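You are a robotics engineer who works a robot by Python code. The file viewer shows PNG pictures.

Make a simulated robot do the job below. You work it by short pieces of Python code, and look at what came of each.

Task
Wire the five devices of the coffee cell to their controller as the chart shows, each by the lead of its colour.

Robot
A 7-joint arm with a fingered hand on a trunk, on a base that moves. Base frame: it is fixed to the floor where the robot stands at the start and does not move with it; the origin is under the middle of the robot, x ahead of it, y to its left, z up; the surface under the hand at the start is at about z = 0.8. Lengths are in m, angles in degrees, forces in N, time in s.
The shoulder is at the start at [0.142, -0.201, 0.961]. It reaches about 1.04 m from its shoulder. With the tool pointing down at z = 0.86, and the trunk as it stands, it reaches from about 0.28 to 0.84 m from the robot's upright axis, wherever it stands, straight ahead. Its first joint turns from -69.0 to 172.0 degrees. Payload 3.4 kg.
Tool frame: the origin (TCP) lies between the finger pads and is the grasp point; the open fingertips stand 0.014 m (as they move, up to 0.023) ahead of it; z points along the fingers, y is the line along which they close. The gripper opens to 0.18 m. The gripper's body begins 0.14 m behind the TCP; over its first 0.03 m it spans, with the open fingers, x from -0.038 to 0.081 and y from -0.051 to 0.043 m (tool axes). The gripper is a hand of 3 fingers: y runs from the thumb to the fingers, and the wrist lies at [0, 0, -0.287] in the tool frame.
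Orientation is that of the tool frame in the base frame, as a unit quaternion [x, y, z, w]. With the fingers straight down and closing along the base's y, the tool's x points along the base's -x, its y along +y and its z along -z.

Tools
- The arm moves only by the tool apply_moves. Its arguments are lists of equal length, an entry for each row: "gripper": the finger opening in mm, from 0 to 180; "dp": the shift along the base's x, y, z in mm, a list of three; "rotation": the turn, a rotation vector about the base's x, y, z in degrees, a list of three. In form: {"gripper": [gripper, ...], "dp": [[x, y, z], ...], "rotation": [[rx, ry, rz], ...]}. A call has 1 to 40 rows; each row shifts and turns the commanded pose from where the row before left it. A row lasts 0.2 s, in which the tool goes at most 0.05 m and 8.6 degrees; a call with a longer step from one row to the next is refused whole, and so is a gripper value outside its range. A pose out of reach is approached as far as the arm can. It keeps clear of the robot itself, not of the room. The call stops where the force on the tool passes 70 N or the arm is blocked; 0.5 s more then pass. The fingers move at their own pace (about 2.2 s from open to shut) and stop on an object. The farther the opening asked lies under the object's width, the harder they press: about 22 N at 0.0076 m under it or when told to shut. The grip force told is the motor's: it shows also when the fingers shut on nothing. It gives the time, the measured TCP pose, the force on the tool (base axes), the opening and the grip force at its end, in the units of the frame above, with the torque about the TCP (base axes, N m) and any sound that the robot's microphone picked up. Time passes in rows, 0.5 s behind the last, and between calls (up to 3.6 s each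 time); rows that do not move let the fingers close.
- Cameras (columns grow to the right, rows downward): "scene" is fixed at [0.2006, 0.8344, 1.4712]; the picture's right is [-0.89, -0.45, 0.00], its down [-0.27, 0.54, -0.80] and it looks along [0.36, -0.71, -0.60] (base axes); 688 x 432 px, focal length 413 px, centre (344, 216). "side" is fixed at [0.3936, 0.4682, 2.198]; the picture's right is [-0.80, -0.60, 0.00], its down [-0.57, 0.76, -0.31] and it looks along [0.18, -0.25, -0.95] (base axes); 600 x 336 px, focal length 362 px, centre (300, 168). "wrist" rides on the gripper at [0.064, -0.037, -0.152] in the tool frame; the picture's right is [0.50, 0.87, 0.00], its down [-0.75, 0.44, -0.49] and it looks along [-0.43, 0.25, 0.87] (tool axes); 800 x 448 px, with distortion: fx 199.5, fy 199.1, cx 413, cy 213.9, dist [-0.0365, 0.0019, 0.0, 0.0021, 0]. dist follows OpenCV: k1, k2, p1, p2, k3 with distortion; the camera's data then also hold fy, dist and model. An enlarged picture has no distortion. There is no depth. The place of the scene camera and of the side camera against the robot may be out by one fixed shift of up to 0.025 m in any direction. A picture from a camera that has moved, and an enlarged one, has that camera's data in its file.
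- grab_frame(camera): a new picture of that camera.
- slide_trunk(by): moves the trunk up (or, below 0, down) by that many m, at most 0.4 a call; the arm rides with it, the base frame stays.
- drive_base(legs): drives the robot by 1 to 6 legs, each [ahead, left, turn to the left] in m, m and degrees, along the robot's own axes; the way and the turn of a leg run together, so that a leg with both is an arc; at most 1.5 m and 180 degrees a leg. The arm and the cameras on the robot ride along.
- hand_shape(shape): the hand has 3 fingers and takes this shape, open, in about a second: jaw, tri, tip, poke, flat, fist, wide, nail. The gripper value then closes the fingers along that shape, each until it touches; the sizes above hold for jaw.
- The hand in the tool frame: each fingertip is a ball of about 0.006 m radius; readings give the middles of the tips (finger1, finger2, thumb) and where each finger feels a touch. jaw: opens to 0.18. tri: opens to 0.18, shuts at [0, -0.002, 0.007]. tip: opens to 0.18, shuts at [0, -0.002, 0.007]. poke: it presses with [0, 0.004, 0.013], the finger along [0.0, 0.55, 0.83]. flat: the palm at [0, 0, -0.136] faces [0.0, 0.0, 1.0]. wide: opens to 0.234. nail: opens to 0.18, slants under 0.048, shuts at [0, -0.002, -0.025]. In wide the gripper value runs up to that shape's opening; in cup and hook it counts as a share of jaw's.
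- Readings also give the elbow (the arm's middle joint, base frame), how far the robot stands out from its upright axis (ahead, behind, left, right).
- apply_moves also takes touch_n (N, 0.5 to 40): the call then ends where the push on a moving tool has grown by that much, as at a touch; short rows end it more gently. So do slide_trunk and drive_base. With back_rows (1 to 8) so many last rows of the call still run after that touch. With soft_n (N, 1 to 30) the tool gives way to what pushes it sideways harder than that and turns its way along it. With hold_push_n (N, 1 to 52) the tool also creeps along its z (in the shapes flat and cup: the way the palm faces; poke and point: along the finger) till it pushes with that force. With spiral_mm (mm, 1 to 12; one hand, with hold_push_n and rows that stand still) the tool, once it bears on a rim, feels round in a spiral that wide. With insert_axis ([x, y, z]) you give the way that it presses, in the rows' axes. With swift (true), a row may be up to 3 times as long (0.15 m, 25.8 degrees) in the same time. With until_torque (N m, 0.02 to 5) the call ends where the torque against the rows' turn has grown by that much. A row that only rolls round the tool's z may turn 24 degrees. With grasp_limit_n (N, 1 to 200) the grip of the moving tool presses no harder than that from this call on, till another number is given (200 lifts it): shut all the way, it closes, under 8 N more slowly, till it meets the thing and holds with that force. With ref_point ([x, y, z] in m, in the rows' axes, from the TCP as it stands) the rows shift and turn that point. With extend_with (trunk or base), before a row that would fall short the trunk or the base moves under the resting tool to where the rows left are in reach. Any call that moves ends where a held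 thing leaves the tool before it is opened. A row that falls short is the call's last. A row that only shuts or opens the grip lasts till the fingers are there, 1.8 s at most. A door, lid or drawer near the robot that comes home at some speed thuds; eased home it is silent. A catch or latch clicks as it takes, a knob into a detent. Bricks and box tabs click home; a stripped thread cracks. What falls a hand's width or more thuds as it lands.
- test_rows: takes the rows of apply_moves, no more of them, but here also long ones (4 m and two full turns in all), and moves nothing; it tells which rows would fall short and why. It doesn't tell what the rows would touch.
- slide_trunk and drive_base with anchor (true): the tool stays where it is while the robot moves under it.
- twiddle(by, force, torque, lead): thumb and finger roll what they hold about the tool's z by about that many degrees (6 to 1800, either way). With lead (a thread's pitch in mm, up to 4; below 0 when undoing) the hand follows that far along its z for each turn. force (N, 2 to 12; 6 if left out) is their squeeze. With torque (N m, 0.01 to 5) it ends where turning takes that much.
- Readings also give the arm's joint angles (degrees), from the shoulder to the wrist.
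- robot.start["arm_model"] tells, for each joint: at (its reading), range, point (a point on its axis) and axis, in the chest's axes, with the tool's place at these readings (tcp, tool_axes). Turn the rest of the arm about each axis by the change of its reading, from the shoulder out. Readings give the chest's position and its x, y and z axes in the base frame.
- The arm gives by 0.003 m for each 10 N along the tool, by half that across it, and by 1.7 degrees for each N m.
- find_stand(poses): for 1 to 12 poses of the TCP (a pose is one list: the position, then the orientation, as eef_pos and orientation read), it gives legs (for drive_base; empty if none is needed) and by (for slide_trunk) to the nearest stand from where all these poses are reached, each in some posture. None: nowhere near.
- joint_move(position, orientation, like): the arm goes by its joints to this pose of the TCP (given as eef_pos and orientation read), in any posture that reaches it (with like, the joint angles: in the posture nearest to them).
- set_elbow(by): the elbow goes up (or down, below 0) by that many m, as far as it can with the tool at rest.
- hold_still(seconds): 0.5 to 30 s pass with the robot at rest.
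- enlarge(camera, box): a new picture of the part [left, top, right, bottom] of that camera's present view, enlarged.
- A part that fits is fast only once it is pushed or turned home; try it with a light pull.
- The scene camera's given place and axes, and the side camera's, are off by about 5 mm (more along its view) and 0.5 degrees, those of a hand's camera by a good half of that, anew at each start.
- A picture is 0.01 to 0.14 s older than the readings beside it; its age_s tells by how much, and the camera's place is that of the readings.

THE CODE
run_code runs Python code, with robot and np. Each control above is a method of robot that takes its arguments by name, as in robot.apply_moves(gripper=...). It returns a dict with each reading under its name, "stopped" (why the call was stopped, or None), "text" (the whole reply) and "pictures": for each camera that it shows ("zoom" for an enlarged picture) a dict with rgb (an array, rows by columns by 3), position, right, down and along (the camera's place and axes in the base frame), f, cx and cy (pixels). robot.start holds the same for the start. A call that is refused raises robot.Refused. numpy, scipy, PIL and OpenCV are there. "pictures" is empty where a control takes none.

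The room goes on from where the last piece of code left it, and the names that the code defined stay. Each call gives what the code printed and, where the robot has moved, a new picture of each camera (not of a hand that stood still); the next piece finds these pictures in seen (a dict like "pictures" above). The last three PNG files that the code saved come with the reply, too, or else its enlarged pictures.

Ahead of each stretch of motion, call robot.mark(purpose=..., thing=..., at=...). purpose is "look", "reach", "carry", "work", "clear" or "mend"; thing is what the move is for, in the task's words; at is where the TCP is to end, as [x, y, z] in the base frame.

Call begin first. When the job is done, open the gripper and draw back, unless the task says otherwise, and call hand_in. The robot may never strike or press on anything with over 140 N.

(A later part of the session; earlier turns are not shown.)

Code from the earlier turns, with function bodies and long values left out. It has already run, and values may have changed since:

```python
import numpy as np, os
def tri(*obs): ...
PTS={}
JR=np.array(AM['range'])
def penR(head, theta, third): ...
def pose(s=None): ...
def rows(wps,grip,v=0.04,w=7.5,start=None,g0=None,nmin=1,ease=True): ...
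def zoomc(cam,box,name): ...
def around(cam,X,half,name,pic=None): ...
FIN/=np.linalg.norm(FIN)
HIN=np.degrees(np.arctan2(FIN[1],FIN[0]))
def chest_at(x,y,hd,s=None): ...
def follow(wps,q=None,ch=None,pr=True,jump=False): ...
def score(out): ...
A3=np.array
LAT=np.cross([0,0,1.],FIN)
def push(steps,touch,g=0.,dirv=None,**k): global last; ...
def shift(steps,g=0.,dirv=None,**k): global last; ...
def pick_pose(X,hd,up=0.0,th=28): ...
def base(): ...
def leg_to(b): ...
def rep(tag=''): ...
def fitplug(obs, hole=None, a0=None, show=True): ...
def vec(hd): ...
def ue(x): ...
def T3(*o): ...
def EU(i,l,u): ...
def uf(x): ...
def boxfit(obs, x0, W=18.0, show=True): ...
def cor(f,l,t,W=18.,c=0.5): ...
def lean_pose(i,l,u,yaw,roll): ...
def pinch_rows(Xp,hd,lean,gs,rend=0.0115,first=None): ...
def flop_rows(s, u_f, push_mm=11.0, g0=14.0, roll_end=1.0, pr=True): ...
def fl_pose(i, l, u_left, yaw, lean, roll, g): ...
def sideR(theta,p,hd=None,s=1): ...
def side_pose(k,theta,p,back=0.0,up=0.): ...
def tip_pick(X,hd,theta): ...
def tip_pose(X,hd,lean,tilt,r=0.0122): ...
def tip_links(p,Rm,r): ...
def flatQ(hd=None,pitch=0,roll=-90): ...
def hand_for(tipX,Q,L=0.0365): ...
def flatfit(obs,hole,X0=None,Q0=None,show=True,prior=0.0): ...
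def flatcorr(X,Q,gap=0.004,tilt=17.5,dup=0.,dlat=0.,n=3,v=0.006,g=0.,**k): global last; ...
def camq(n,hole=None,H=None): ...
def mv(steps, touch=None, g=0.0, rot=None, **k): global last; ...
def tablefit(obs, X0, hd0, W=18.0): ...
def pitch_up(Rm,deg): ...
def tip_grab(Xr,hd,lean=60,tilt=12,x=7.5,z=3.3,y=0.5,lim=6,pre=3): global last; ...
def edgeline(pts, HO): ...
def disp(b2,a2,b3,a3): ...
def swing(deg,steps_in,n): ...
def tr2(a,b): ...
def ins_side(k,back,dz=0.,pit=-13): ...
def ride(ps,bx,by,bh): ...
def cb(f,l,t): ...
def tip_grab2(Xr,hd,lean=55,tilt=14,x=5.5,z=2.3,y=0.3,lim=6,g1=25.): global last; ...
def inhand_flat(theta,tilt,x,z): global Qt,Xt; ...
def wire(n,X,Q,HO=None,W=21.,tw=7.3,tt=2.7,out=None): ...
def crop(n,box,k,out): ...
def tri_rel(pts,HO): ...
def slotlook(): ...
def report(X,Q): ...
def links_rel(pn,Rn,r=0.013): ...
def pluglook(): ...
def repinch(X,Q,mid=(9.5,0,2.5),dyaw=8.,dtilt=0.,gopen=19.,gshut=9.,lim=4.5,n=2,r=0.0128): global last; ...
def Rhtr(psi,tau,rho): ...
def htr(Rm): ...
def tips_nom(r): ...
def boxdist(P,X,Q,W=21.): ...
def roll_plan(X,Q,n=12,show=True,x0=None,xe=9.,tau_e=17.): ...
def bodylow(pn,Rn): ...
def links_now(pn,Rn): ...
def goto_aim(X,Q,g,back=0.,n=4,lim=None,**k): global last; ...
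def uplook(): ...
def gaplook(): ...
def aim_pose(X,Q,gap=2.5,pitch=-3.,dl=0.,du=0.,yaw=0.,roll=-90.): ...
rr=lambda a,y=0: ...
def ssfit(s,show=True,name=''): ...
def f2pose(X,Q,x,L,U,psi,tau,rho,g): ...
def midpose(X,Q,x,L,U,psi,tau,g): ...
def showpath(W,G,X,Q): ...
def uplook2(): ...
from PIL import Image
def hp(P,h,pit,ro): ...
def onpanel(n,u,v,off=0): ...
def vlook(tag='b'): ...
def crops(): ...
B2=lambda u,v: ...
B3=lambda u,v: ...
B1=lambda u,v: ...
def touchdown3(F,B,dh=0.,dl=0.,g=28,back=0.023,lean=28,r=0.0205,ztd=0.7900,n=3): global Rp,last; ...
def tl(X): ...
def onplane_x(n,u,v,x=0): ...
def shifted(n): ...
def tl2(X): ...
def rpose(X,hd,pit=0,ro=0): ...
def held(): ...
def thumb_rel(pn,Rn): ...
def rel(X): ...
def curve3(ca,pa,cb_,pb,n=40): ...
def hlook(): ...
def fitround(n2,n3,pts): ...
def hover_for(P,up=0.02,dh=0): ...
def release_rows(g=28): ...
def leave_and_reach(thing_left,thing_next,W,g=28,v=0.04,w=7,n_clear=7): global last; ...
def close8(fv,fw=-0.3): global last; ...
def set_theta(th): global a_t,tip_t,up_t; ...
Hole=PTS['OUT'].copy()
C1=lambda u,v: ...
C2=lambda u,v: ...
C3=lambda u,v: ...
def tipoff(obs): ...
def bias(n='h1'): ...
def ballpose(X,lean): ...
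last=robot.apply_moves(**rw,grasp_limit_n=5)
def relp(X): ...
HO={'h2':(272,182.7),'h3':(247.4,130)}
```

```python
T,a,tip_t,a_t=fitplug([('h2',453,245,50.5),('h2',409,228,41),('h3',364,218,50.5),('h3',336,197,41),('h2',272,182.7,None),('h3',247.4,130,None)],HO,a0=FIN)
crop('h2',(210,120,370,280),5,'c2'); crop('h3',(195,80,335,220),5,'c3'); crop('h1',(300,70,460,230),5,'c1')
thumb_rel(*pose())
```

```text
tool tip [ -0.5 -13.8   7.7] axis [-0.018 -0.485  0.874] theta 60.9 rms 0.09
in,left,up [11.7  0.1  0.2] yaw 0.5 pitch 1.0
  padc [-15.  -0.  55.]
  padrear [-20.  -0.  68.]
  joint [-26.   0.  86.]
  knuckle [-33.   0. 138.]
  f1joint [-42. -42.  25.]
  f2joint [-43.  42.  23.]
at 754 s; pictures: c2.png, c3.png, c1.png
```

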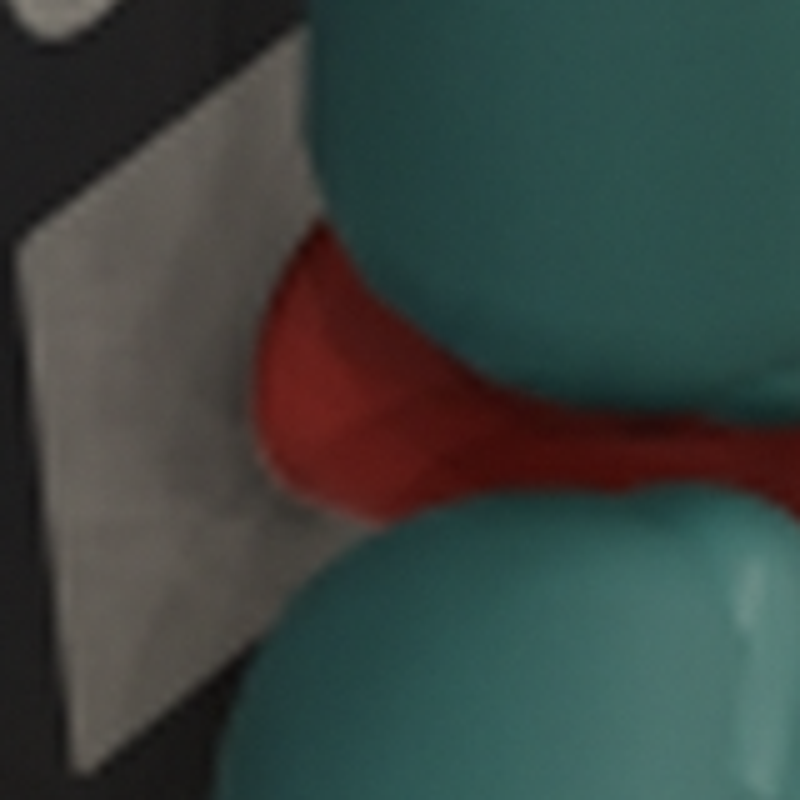

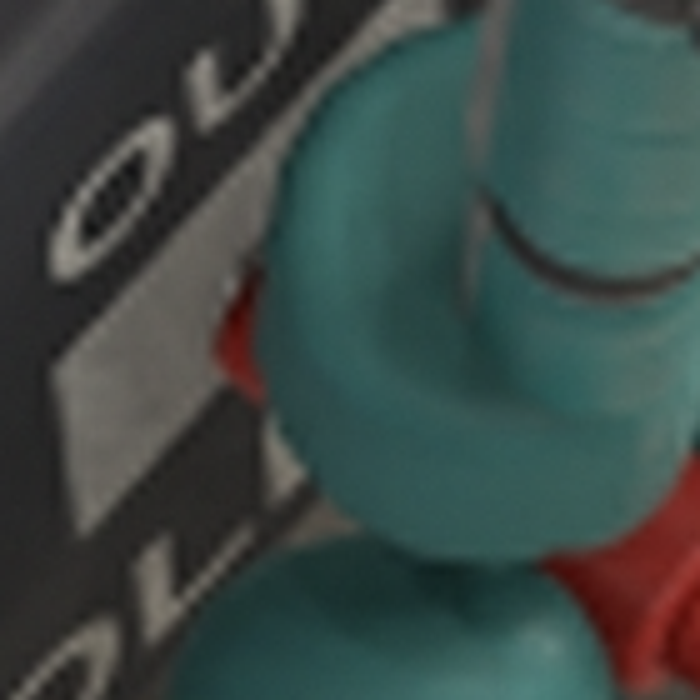

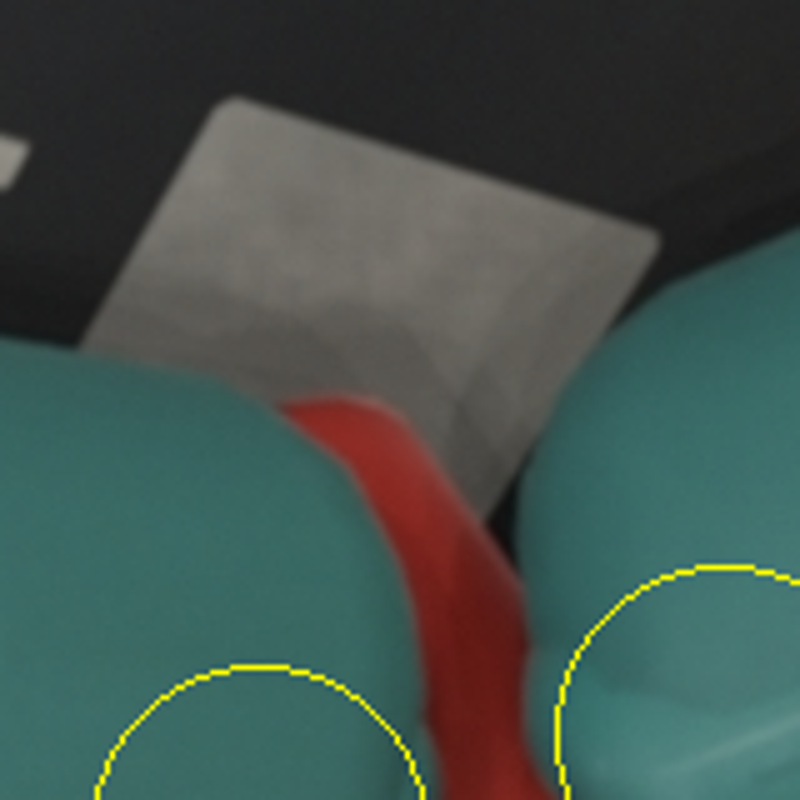

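```python
mv([(1.5,0,0.2)]*2+[(1.3,0,0)]*3+[(0,0,0)]*2,20,g=0.,grasp_limit_n=15)
hlook()
```

```text
moved in,left,up [-0.  -2.4  2.2] F [-16.4, 0.6, 0.1] | None | ['mean force: [-15.93, 0.45, 0.71]', 'grasp_force: 14.9', 'fingertips: [[0.0103, 0.0061, -0.026], [-0.0087, 0.0057, -0.0248], [-0.0003, -0.0053, -0.0288]]', 'touch: [[0.0058, 0.0062, -0.0253], [-0.0056, 0.0054, -0.0232], [0.0013, -0.0028, -0.0229]]']
at 756 s; pictures: scene, wrist, side, h1.png, h2.png, h3.png
```

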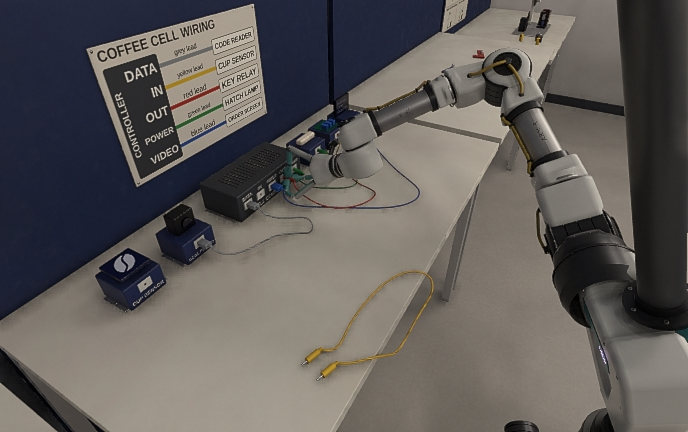

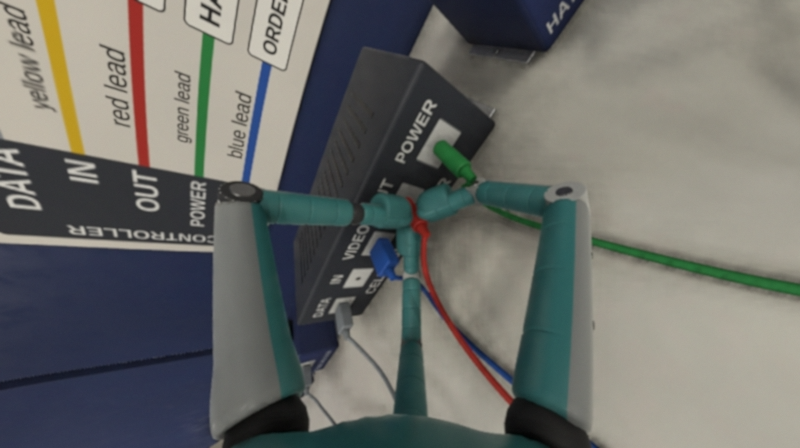

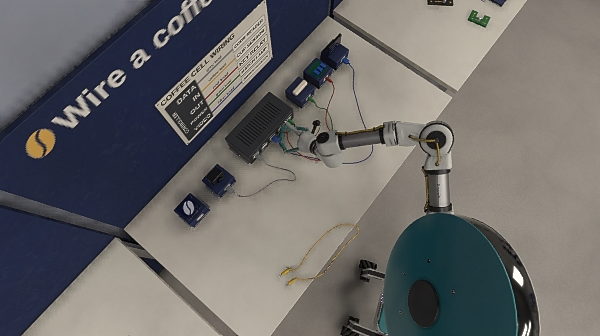

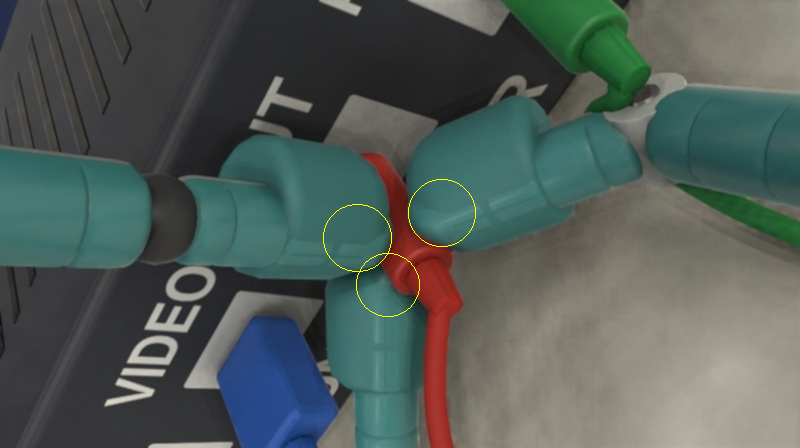

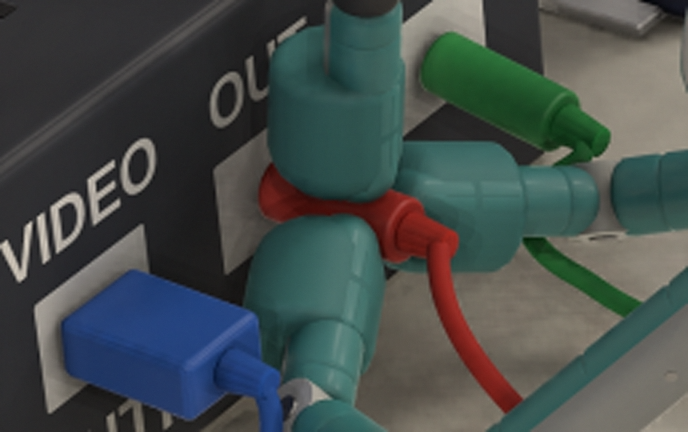

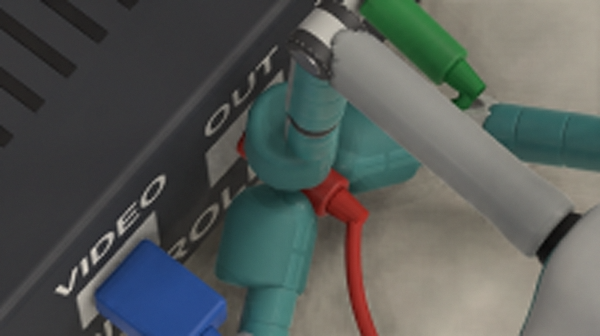

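```python
T,a,tip_t,a_t=fitplug([('h2',451,243,50.5),('h2',407,226,41),('h3',362,216,50.5),('h3',334,195,41),('h2',272,182.7,None),('h3',247.4,130,None)],HO,a0=FIN)
around('scene',PTS['RELAY']-FIN*0.018,16,'v2'); around('side',PTS['RELAY']-FIN*0.018,15,'v3'); crop('h2',(210,120,370,280),5,'c2')
print(last['text'])
```

```text
tool tip [ -3.  -12.1   9.2] axis [-0.024 -0.482  0.876] theta 61.2 rms 0.13
in,left,up [12.3  0.1  0.2] yaw 0.7 pitch 0.8
clock: 756.0
eef_pos: [0.7961, 0.0315, 0.8325]
orientation: [-0.59, 0.622, -0.374, 0.354]
ft_force: [-16.4, 0.6, 0.1]
mean force: [-15.93, 0.45, 0.71]
moment: [-0.01, -0.08, -0.12]
opening: 0.0091
grasp_force: 14.9
shape: nail
fingertips: [[0.0103, 0.0061, -0.026], [-0.0087, 0.0057, -0.0248], [-0.0003, -0.0053, -0.0288]]
touch: [[0.0058, 0.0062, -0.0253], [-0.0056, 0.0054, -0.0232], [0.0013, -0.0028, -0.0229]]
joint angles: [-4.6, 126.3, 13.8, 100.9, -134.2, 35.7, 90.9]
elbow: [0.2807, -0.124, 1.1537]
joints allow a turn about the tool's z of: [110.0, -290.0]
trunk travel left (down, up): [-0.078, 0.465]
robot x, y, heading: [-0.1349, 0.2748, 18.0]
stands out: [0.805, 0.285, 0.267, 0.593]
chest position: [-0.0159, 0.3059, 0.9704]
chest axes: [[0.8681, 0.2798, -0.41], [-0.3051, 0.9523, 0.0041], [0.3916, 0.1215, 0.9121]]
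at 756 s; pictures: v2.png, v3.png, c2.png
```

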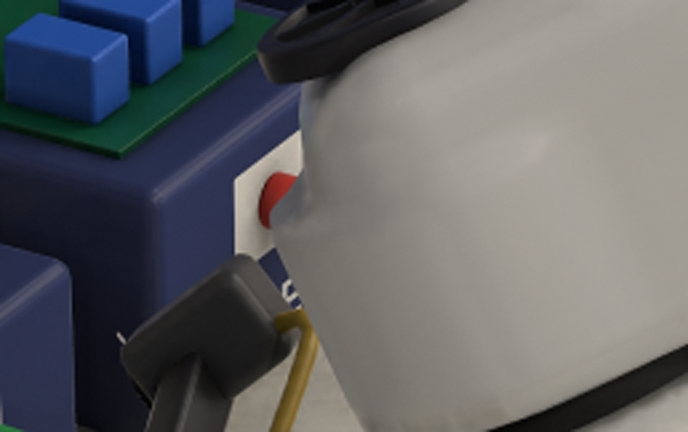

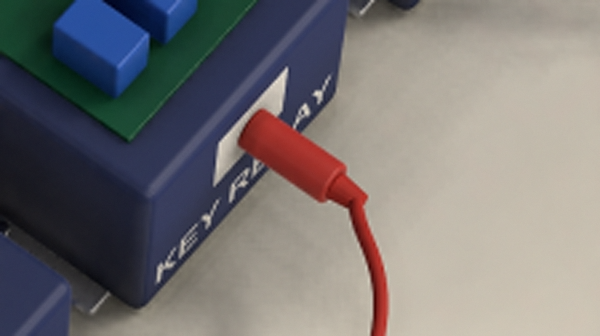

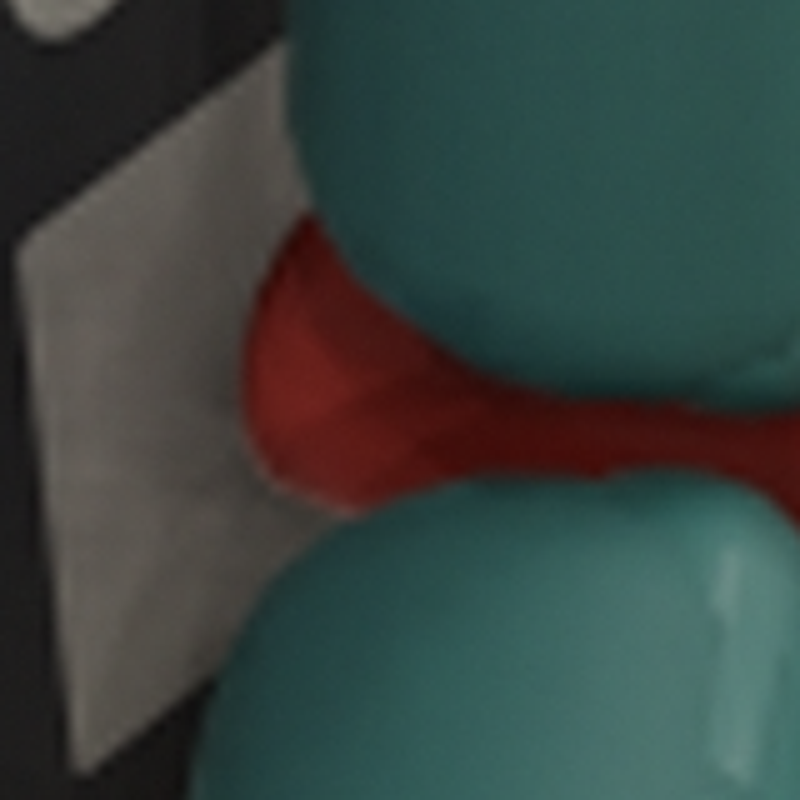

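```python
mv([(1.3,0,0)]*3+[(0,0,0)]*2,None,g=0.,grasp_limit_n=17); print(last['moment'])
hlook()
```

```text
moved in,left,up [ 3.7  1.7 -0.9] F [-20.5, 0.8, 2.1] | None | ['mean force: [-20.53, 1.31, 0.81]', 'grasp_force: 16.7', 'fingertips: [[0.0102, 0.0074, -0.0263], [-0.0089, 0.0056, -0.0262], [-0.0003, -0.0053, -0.0288]]', 'touch: [[0.0054, 0.0072, -0.0242], [-0.0048, 0.0062, -0.0229], [0.0011, -0.0028, -0.0229]]', 'heard: snap']
[0.01, -0.06, -0.21]
at 757 s; pictures: scene, wrist, side, h1.png, h2.png, h3.png
```

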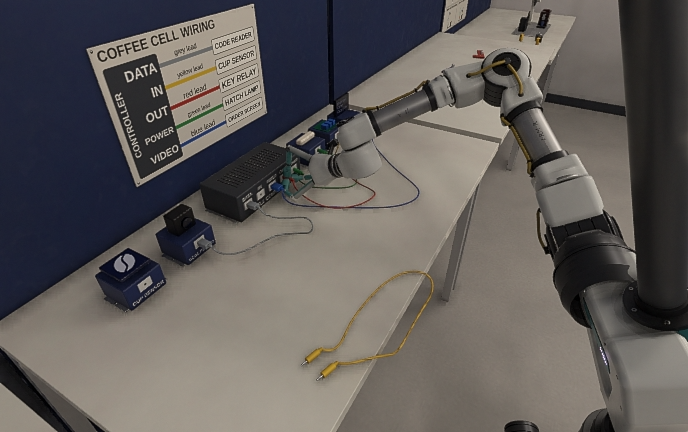

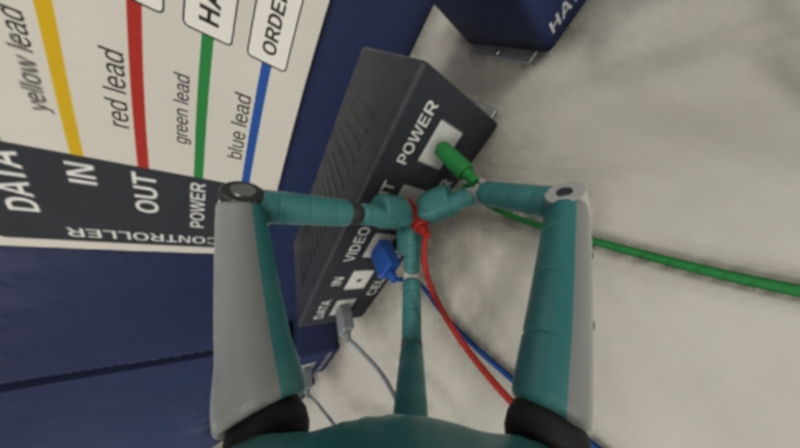

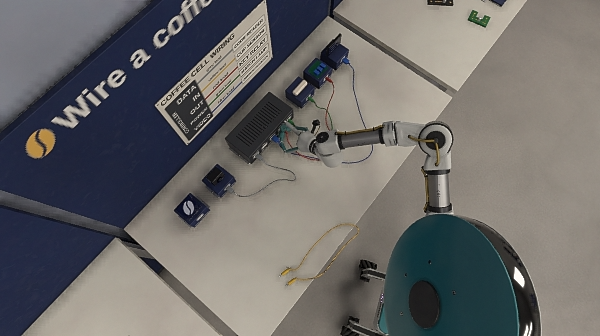

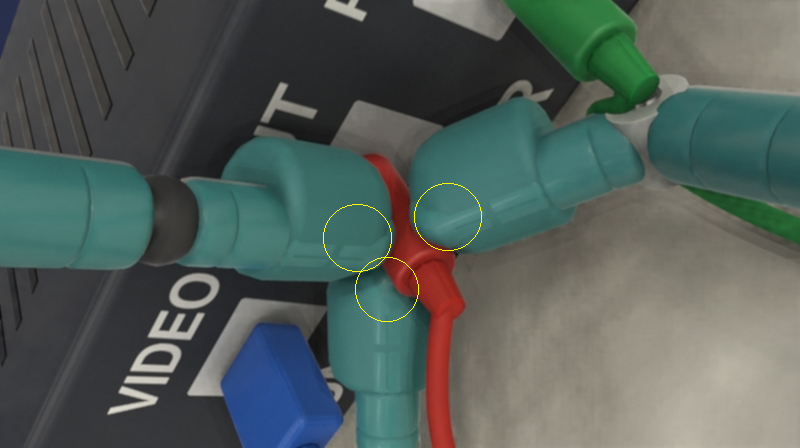

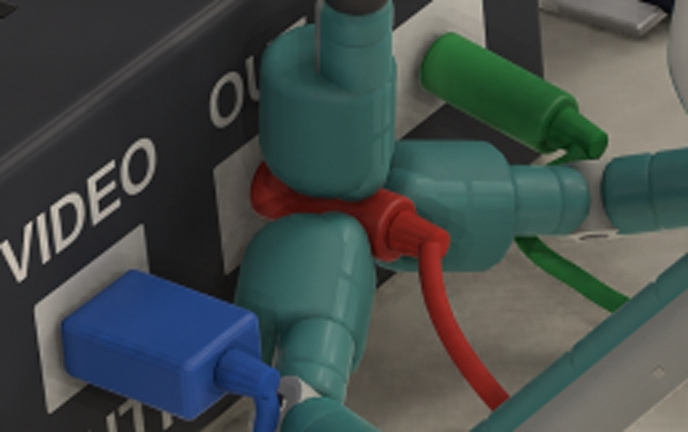

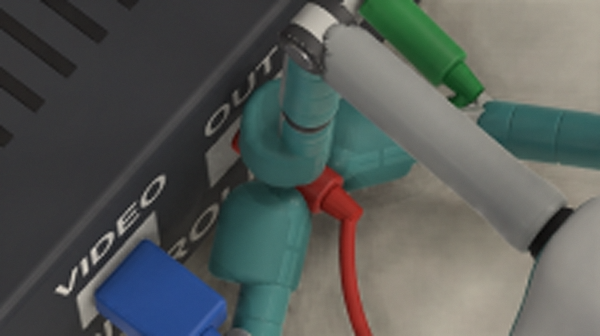

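```python
shift([-3,-3,-2.4,0,0],grasp_limit_n=12); print(last['moment'])
hlook()
Xl=A3([0.42,0.48,0.806]); around('scene',Xl,42,'y2'); around('side',Xl,32,'y3'); around('scene',Hole-FIN*0.018,16,'h2')
```

```text
moved in,left,up [-3.3 -1.3  0. ] F [-5.5, 1.9, 0.5] [-5.94, 1.97, 0.5] | None | ['grasp_force: 11.7', 'fingertips: [[0.0099, 0.006, -0.0264], [-0.0098, 0.0047, -0.025], [0.0, -0.006, -0.0284]]', 'touch: [[0.0061, 0.0066, -0.0262], [-0.0047, 0.0046, -0.0241], [0.0011, -0.0042, -0.0226]]']
[-0.03, -0.06, -0.16]
at 758 s; pictures: scene, wrist, side, y2.png, y3.png, h2.png
```

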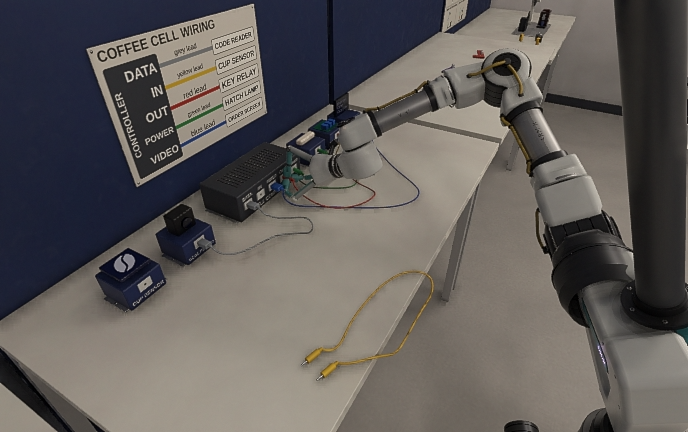

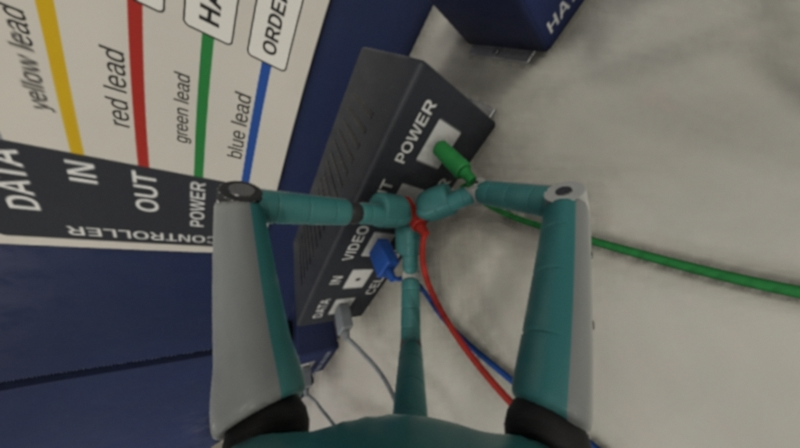

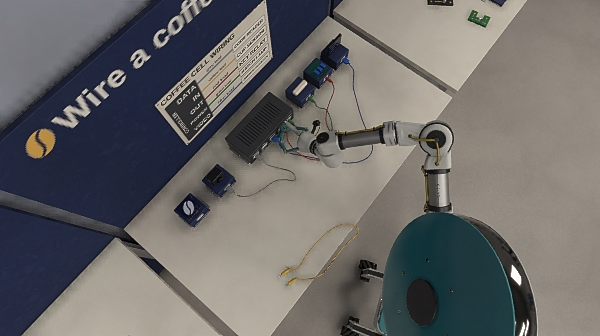

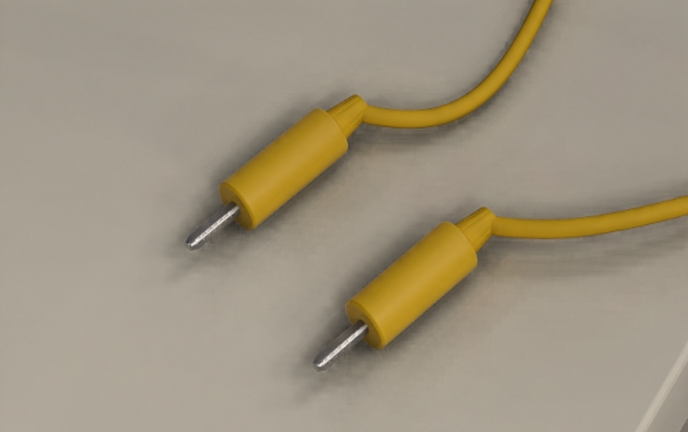

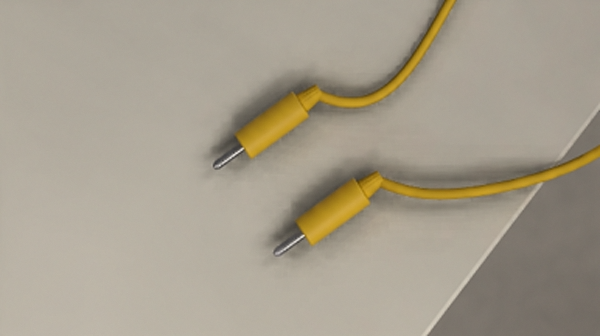

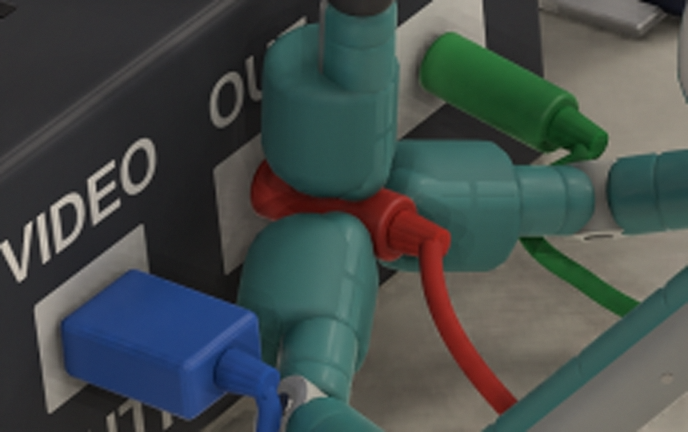

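```python
shift([-2.2,0,0]); around('scene',Hole-FIN*0.018,16,'h2p')
p0,R0=pose(); up=A3([0,0,1.])
robot.mark(purpose="clear",thing="red plug in OUT",at=[float(x) for x in p0-FIN*0.07+up*0.065])
r1=dict(gripper=[15.,19.,20.,21.],dp=[list(FIN*0.3),list(-FIN*3),list(-FIN*5+up*1),list(-FIN*6+up*4)],rotation=[[0,0,0]]*4); st=(p0+np.sum(r1['dp'],0)/1000,R0)
r2=rows([(st[0]-FIN*0.014+up*0.016,penR(HIN,55,'thumb')),(st[0]-FIN*0.06+LAT*0.02+up*0.06,penR(8,45,'thumb'))],28,v=0.022,w=6,start=st,g0=21)
last=robot.apply_moves(**{k:r1[k]+r2[k] for k in r1},grasp_limit_n=200); rep('clear')
around('scene',Hole-FIN*0.025,30,'v2'); around('side',Hole-FIN*0.025,28,'v3')
```

```text
moved in,left,up [ 0.  -0.3 -0.2] F [-0.8, 1.7, -0.4] [-1.56, 1.67, -1.3] | None | ['grasp_force: 12.1', 'fingertips: [[0.0099, 0.0051, -0.026], [-0.0099, 0.004, -0.0248], [0.0001, -0.0063, -0.0275]]', 'touch: [[0.0053, 0.0053, -0.0244], [-0.0059, 0.0041, -0.0228], [0.0, -0.0042, -0.0228]]']
clear None [0.7258, 0.0542, 0.8968] [0.8, 0.4, -0.3] ['clock: 762.0', 'opening: 0.0271', 'grasp_force: 0.0', 'fingertips: [[0.0175, 0.0094, -0.0239], [-0.018, 0.0101, -0.0253], [-0.0008, -0.0197, -0.0243]]']
at 762 s; pictures: scene, wrist, side, h2p.png, v2.png, v3.png
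```

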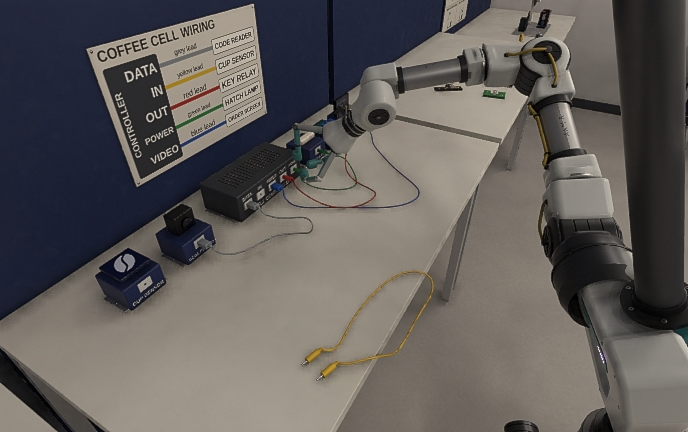

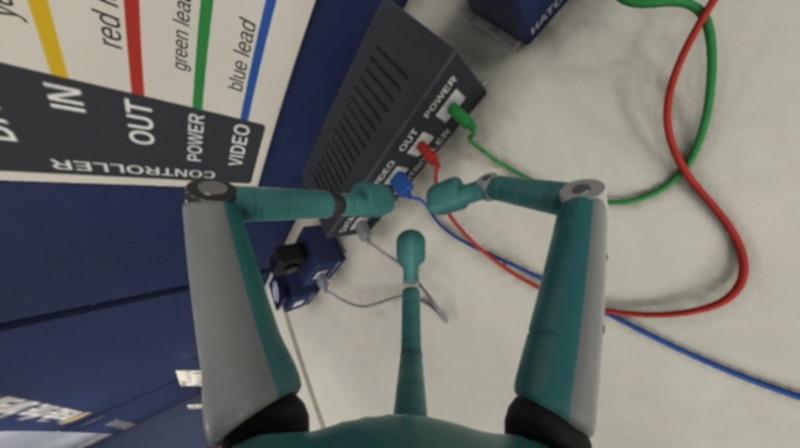

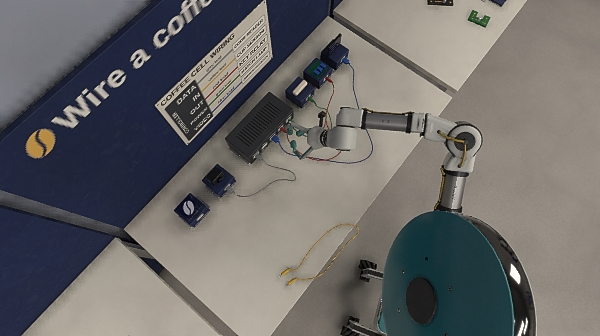

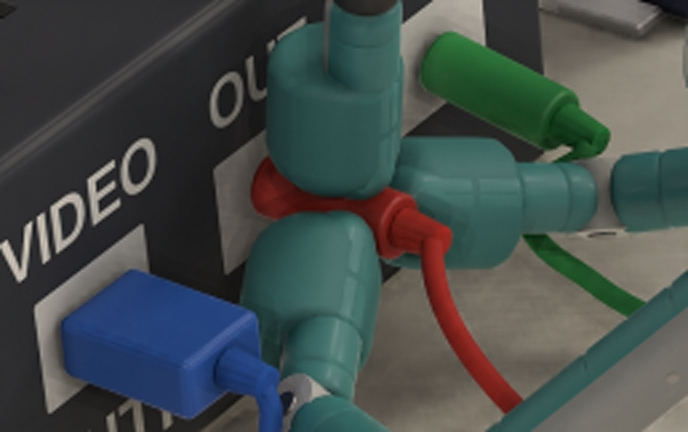

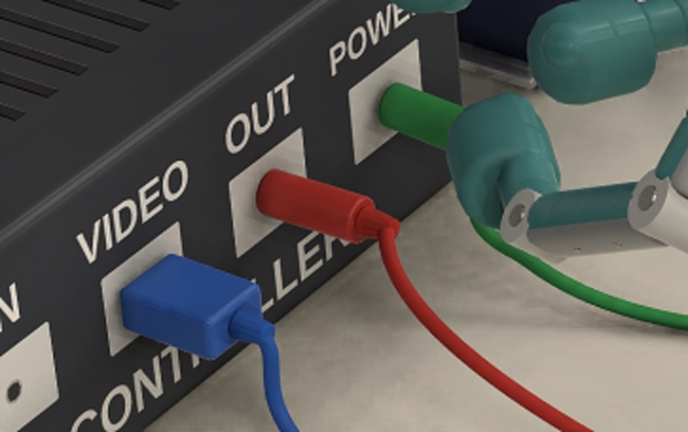

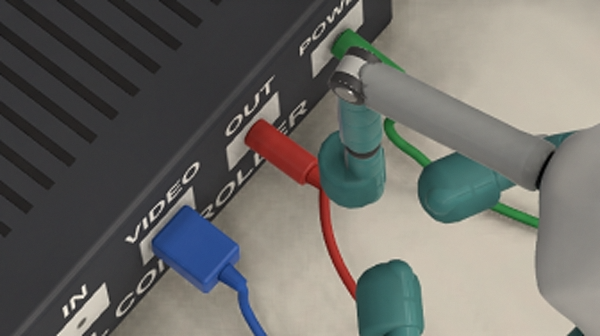

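```python
print(last['text'])
zoomc('wrist',[400,60,540,170],'g1')
robot.grab_frame(camera='scene')
```

```text
clock: 762.0
eef_pos: [0.7258, 0.0542, 0.8968]
orientation: [0.698, -0.606, 0.25, -0.29]
ft_force: [0.8, 0.4, -0.3]
moment: [0.0, 0.01, -0.02]
opening: 0.0271
grasp_force: 0.0
shape: nail
fingertips: [[0.0175, 0.0094, -0.0239], [-0.018, 0.0101, -0.0253], [-0.0008, -0.0197, -0.0243]]
joint angles: [14.7, 125.1, 3.6, 97.4, -77.4, 37.4, 29.9]
elbow: [0.221, -0.1539, 1.177]
joints allow a turn about the tool's z of: [180.0, -200.0]
trunk travel left (down, up): [-0.078, 0.465]
robot x, y, heading: [-0.1347, 0.2748, 18.0]
stands out: [0.761, 0.285, 0.267, 0.598]
chest position: [-0.0135, 0.3055, 0.97]
chest axes: [[0.8668, 0.2802, -0.4124], [-0.3051, 0.9523, 0.0056], [0.3943, 0.1209, 0.911]]
at 762 s; pictures: g1.png
```

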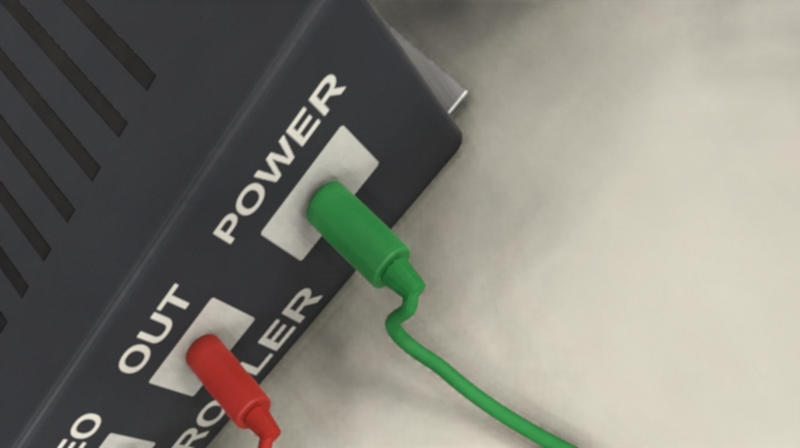

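```python
PY1=fitround('y2','y3',dict(t=((187,245),(214,167)),f=((237,207),(244,146)),c=((362,102),(319,91))))
PY2=fitround('y2','y3',dict(t=((315,366),(275,254)),f=((365,324),(305,234)),c=((491,214),(380,177))))
print(base(), JR)
Image.fromarray(robot.grab_frame(camera='scene')['pictures']['scene']['rgb']).save('sc.png')
Image.fromarray(robot.grab_frame(camera='side')['pictures']['side']['rgb']).resize((1200,672),Image.BICUBIC).save('sd.png')
```

```text
t [0.4473 0.5012 0.8049] [0.2, 0.2] 0.0
f [0.4427 0.4878 0.8042] [0.3, 0.3] 14.2
c [0.4313 0.453  0.8061] [0.0, 0.0] 50.8
heading 71.6
t [0.4081 0.5127 0.8047] [0.3, 0.3] 0.0
f [0.4032 0.4997 0.8054] [0.4, 0.4] 13.9
c [0.392  0.4646 0.806 ] [0.1, 0.1] 50.7
heading 71.6
[-0.1347  0.2748 18.    ] [[ -66.  170.]
 [ -23.  147.]
 [-147.  147.]
 [   2.  144.]
 [-164.  164.]
 [-115.  115.]
 [-172.  172.]]
at 762 s; pictures: sc.png, sd.png
```

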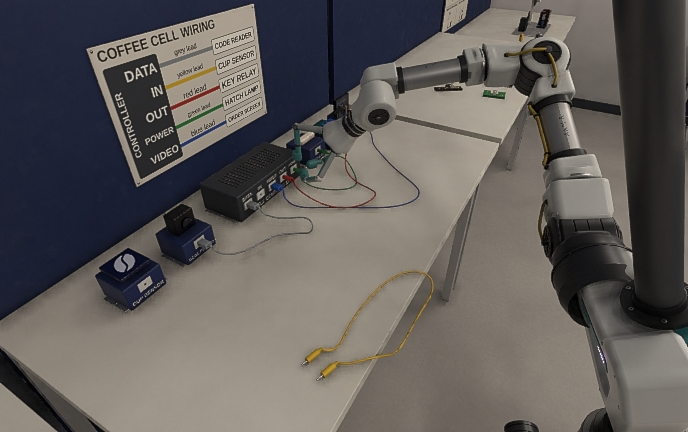

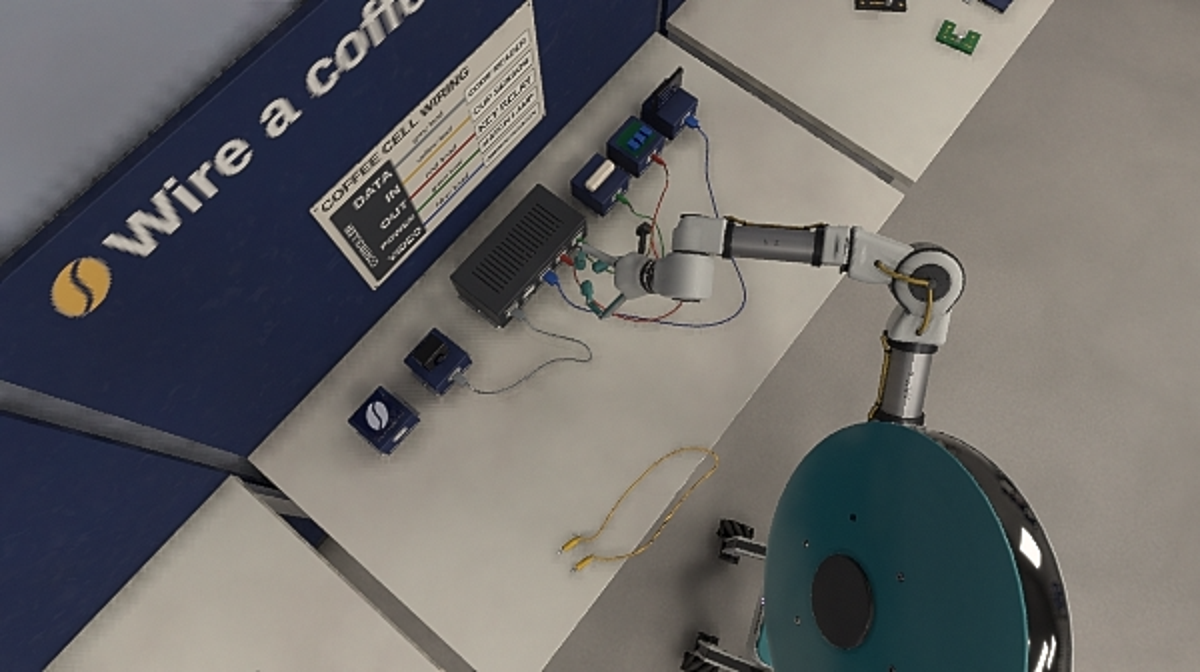

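```python
set_theta(47)
def ins2(k,back): return rpose(PTS[k]+FIN*(0.014-back),HIN)
def chain2(P,k):
    X=P['f']-vec(P['h'])[0]*0.026
    a=pick_pose(X,P['h'],0.06)[0]; b=ins2(k,0.06)[0]
    return [pick_pose(X,P['h'],0.03),pick_pose(X,P['h']),pick_pose(X,P['h'],0.05),((a+b)/2+[0,0,0.03],penR((P['h']+HIN)/2,38,'thumb')),ins2(k,0.05),ins2(k,0.0)]
import time
t0=time.time(); res=[]
q0=A3(last['joint angles'])
for bx in (-0.25,-0.18,-0.11):
  for by in (0.3,0.4,0.5,0.6):
    for bh in (0,18,35):
        ch=chest_at(bx,by,bh)
        W=chain2(PY1,'IN')+[ins2('IN',0.08)]+chain2(PY2,'CUP')
        # start: the present arm posture carried along
        o=follow(W,q0,ch,pr=False)
        res.append((score(o),score(o[:6]),score(o[6:]),bx,by,bh))
res.sort(reverse=True)
for r in res[:15]: print(np.round(r,2))
print(time.time()-t0)
```

```text
[24.5  29.17 24.5  -0.25  0.6  35.  ]
[22.2  29.3  22.2  -0.18  0.6  18.  ]
[21.41 32.57 21.41 -0.25  0.5  35.  ]
[20.24 29.56 20.24 -0.25  0.4  35.  ]
[19.4  25.69 19.4  -0.25  0.3  35.  ]
[18.42 21.91 18.42 -0.18  0.6  35.  ]
[16.07 21.96 16.07 -0.18  0.4  35.  ]
[15.14 21.55 15.14 -0.18  0.5  35.  ]
[10.63 17.3  10.63 -0.11  0.6  18.  ]
[ 9.61 15.44  9.61 -0.11  0.6  35.  ]
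[ 7.19 15.58  7.19 -0.11  0.3  35.  ]
[ 6.46 15.18  6.46 -0.11  0.5  18.  ]
[ 4.96 10.55  4.96 -0.11  0.4  35.  ]
[ 4.12 10.15  4.12 -0.11  0.5  35.  ]
[ 3.73 25.71  3.73 -0.18  0.3  35.  ]
9.287611722946167
at 762 s; pictures: none, as the robot has not moved
```

```python
res=[]
W=chain2(PY1,'IN')+[ins2('IN',0.08)]+chain2(PY2,'CUP')
for bx in (-0.30,-0.25,-0.21):
  for by in (0.35,0.43,0.5,0.58):
    for bh in (18,26,35):
        ch=chest_at(bx,by,bh)
        o=follow(W,q0,ch,pr=False)
        res.append((score(o),score(o[:6]),score(o[6:]),bx,by,bh))
res.sort(reverse=True)
for r in res[:15]: print(np.round(r,2))
for b in [(-0.25,0.5,35),(-0.25,0.5,26)]:
    print(b); follow(W,q0,chest_at(*b))
```

```text
[25.17 29.87 25.17 -0.25  0.58 35.  ]
[23.87 31.21 23.87 -0.21  0.58 26.  ]
[22.8  33.23 22.8  -0.25  0.58 26.  ]
[22.04 25.62 22.04 -0.21  0.58 35.  ]
[22.   30.73 22.   -0.25  0.5  26.  ]
[21.41 32.57 21.41 -0.25  0.5  35.  ]
[20.25 26.73 20.25 -0.21  0.43 35.  ]
[20.18 27.94 20.18 -0.3   0.35 35.  ]
[20.06 26.72 20.06 -0.21  0.5  35.  ]
[20.02 32.62 20.02 -0.3   0.5  35.  ]
[19.7  30.43 19.7  -0.3   0.43 35.  ]
[11.96 30.51 11.96 -0.25  0.43 35.  ]
[ 9.66 29.33  9.66 -0.21  0.5  26.  ]
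[ 6.85 26.76  6.85 -0.21  0.35 35.  ]
[ 6.32  6.32 18.96 -0.3   0.58 35.  ]
(-0.25, 0.5, 35)
[ 61. 107. -34. 109. -62.  65. -31.] err 0.0 margin 33 elbow [0.17 0.08 1.05] wrist [0.4  0.35 1.07]
[ 62. 107. -39. 110. -63.  61. -32.] err 0.0 margin 34 elbow [0.17 0.08 1.05] wrist [0.4  0.35 1.04]
[ 62. 106. -31. 108. -62.  69. -30.] err 0.0 margin 36 elbow [0.17 0.09 1.05] wrist [0.4  0.35 1.09]
[ 71. 114. -49.  92. -61.  54. -21.] err 0.0 margin 33 elbow [0.12 0.07 1.07] wrist [0.44 0.21 1.1 ]
[ 55. 104. -39.  66. -83.  41.   8.] err 0.0 margin 34 elbow [0.18 0.09 1.04] wrist [0.54 0.15 1.02]
[  56.   84.  -10.   53. -108.   58.   -1.] err 0.0 margin 51 elbow [0.24 0.13 0.94] wrist [0.59 0.14 1.02]
[ 54. 111. -46.  74. -76.  35.  11.] err 0.0 margin 36 elbow [0.16 0.09 1.08] wrist [0.51 0.15 1.02]
[ 73. 106. -42. 116. -66.  67. -24.] err 0.0 margin 28 elbow [0.16 0.08 1.04] wrist [0.36 0.37 1.07]
[ 73. 107. -46. 117. -67.  62. -25.] err 0.0 margin 27 elbow [0.15 0.07 1.04] wrist [0.36 0.37 1.04]
[ 74. 105. -39. 115. -66.  71. -23.] err 0.0 margin 29 elbow [0.16 0.08 1.03] wrist [0.36 0.37 1.09]
[ 70.  83. -20. 101. -99.  80.  14.] err 0.0 margin 34 elbow [0.25 0.13 0.94] wrist [0.43 0.4  1.1 ]
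[  90.   59.  -37.   80. -142.   83.   40.] err 0.0 margin 22 elbow [0.33 0.26 0.9 ] wrist [0.55 0.52 1.02]
[  96.   55.  -41.   67. -143.   77.   35.] err 0.0 margin 21 elbow [0.34 0.29 0.91] wrist [0.6  0.52 1.02]
(-0.25, 0.5, 26)
[ 11. 108.  13. 107. -59.  60. -30.] err 0.0 margin 31 elbow [0.17 0.08 1.08] wrist [0.4  0.35 1.07]
[  9. 107.  13. 108. -62.  57. -30.] err 0.0 margin 36 elbow [0.18 0.07 1.07] wrist [0.4  0.35 1.04]
[ 12. 109.  15. 106. -58.  62. -30.] err 0.0 margin 38 elbow [0.17 0.08 1.09] wrist [0.4  0.35 1.09]
[ 45.  80.  10.  90. -94.  83. -10.] err 0.0 margin 32 elbow [0.18 0.06 0.92] wrist [0.44 0.21 1.1 ]
[  63.   75.   -8.   68. -121.   67.    7.] err 0.0 margin 37 elbow [0.21 0.08 0.9 ] wrist [0.54 0.15 1.02]
[  80.   66.  -14.   54. -128.   67.   -2.] err 0.0 margin 36 elbow [0.25 0.13 0.9 ] wrist [0.59 0.14 1.02]
[  50.   84.   -7.   74. -111.   61.   14.] err 0.0 margin 43 elbow [0.17 0.05 0.94] wrist [0.51 0.15 1.02]
[ 67.  74. -18. 112. -85.  92. -13.] err 0.0 margin 23 elbow [0.22 0.09 0.9 ] wrist [0.36 0.37 1.07]
[ 62.  77. -19. 114. -85.  85. -15.] err 0.0 margin 30 elbow [0.2  0.08 0.9 ] wrist [0.36 0.37 1.04]
[ 74.  74. -22. 111. -83.  93. -13.] err 0.0 margin 22 elbow [0.22 0.09 0.91] wrist [0.36 0.37 1.09]
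[  89.   65.  -33.   98. -107.   87.   14.] err 0.0 margin 25 elbow [0.27 0.14 0.91] wrist [0.43 0.4  1.1 ]
[ 101.   47.  -51.   73. -141.   80.   43.] err 0.0 margin 23 elbow [0.33 0.26 0.92] wrist [0.55 0.52 1.02]
[ 105.   43.  -55.   59. -140.   73.   37.] err 0.0 margin 24 elbow [0.34 0.29 0.94] wrist [0.6  0.52 1.02]
at 762 s; pictures: none, as the robot has not moved
```

```python
b=(-0.245,0.50,30.)
o=follow(W,q0,chest_at(*b)); print(score(o))
leg=leg_to(b); print(leg)
Hv=hover_for(PY1,up=0.02,dh=9)
robot.mark(purpose="reach",thing="yellow lead, first plug",at=[float(x) for x in Hv[0]-A3([0,0,0.02])])
last=robot.drive_base(legs=[leg]); rep('drive'); print(base(), last['joint angles'], last['elbow'])
```

```text
[ 34. 100.  -3. 108. -66.  68. -26.] err 0.0 margin 32 elbow [0.18 0.07 1.03] wrist [0.4  0.35 1.07]
[ 38.  97.  -9. 109. -70.  67. -26.] err 0.0 margin 35 elbow [0.18 0.07 1.01] wrist [0.4  0.35 1.04]
[ 31.  99.   4. 107. -67.  72. -25.] err 0.0 margin 37 elbow [0.19 0.07 1.03] wrist [0.4  0.35 1.09]
[ 61. 108. -35.  92. -66.  56. -16.] err 0.0 margin 39 elbow [0.13 0.05 1.06] wrist [0.44 0.21 1.1 ]
[ 41.  93. -10.  68. -98.  51.  12.] err 0.0 margin 39 elbow [0.19 0.07 0.99] wrist [0.54 0.15 1.02]
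[  70.   73.   -9.   55. -122.   65.   -1.] err 0.0 margin 42 elbow [0.25 0.13 0.9 ] wrist [0.59 0.14 1.02]
[ 45. 105. -29.  75. -87.  41.  16.] err 0.0 margin 42 elbow [0.16 0.06 1.05] wrist [0.51 0.15 1.02]
[ 60.  93. -21. 115. -73.  75. -18.] err 0.0 margin 29 elbow [0.18 0.07 0.99] wrist [0.36 0.37 1.07]
[ 57.  96. -26. 116. -73.  68. -20.] err 0.0 margin 28 elbow [0.18 0.06 1.  ] wrist [0.36 0.37 1.04]
[ 59.  90. -15. 114. -74.  81. -16.] err 0.0 margin 30 elbow [0.2  0.07 0.97] wrist [0.36 0.37 1.09]
[  79.   71.  -24.  101. -106.   88.   14.] err 0.0 margin 27 elbow [0.27 0.15 0.91] wrist [0.43 0.4  1.1 ]
[  95.   53.  -44.   78. -143.   83.   42.] err 0.0 margin 21 elbow [0.34 0.26 0.9 ] wrist [0.55 0.52 1.02]
[ 101.   49.  -48.   64. -142.   76.   37.] err 0.0 margin 22 elbow [0.35 0.29 0.92] wrist [0.6  0.52 1.02]
21.260521876840926
[-0.00918374793380533, 0.2510520862984822, 12.0]
drive None [0.6421, 0.4642, 0.8978] [-0.6, 0.8, -0.7] ['clock: 764.4', 'opening: 0.0271', 'grasp_force: 0.1', 'fingertips: [[0.0175, 0.0094, -0.0239], [-0.018, 0.0101, -0.0253], [-0.0008, -0.0197, -0.0243]]']
[-0.245   0.4932 29.8   ] [14.8, 125.1, 3.6, 97.6, -77.4, 37.4, 30.0] [0.1913, 0.1538, 1.1785]
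at 764 s; pictures: scene, wrist, side
```

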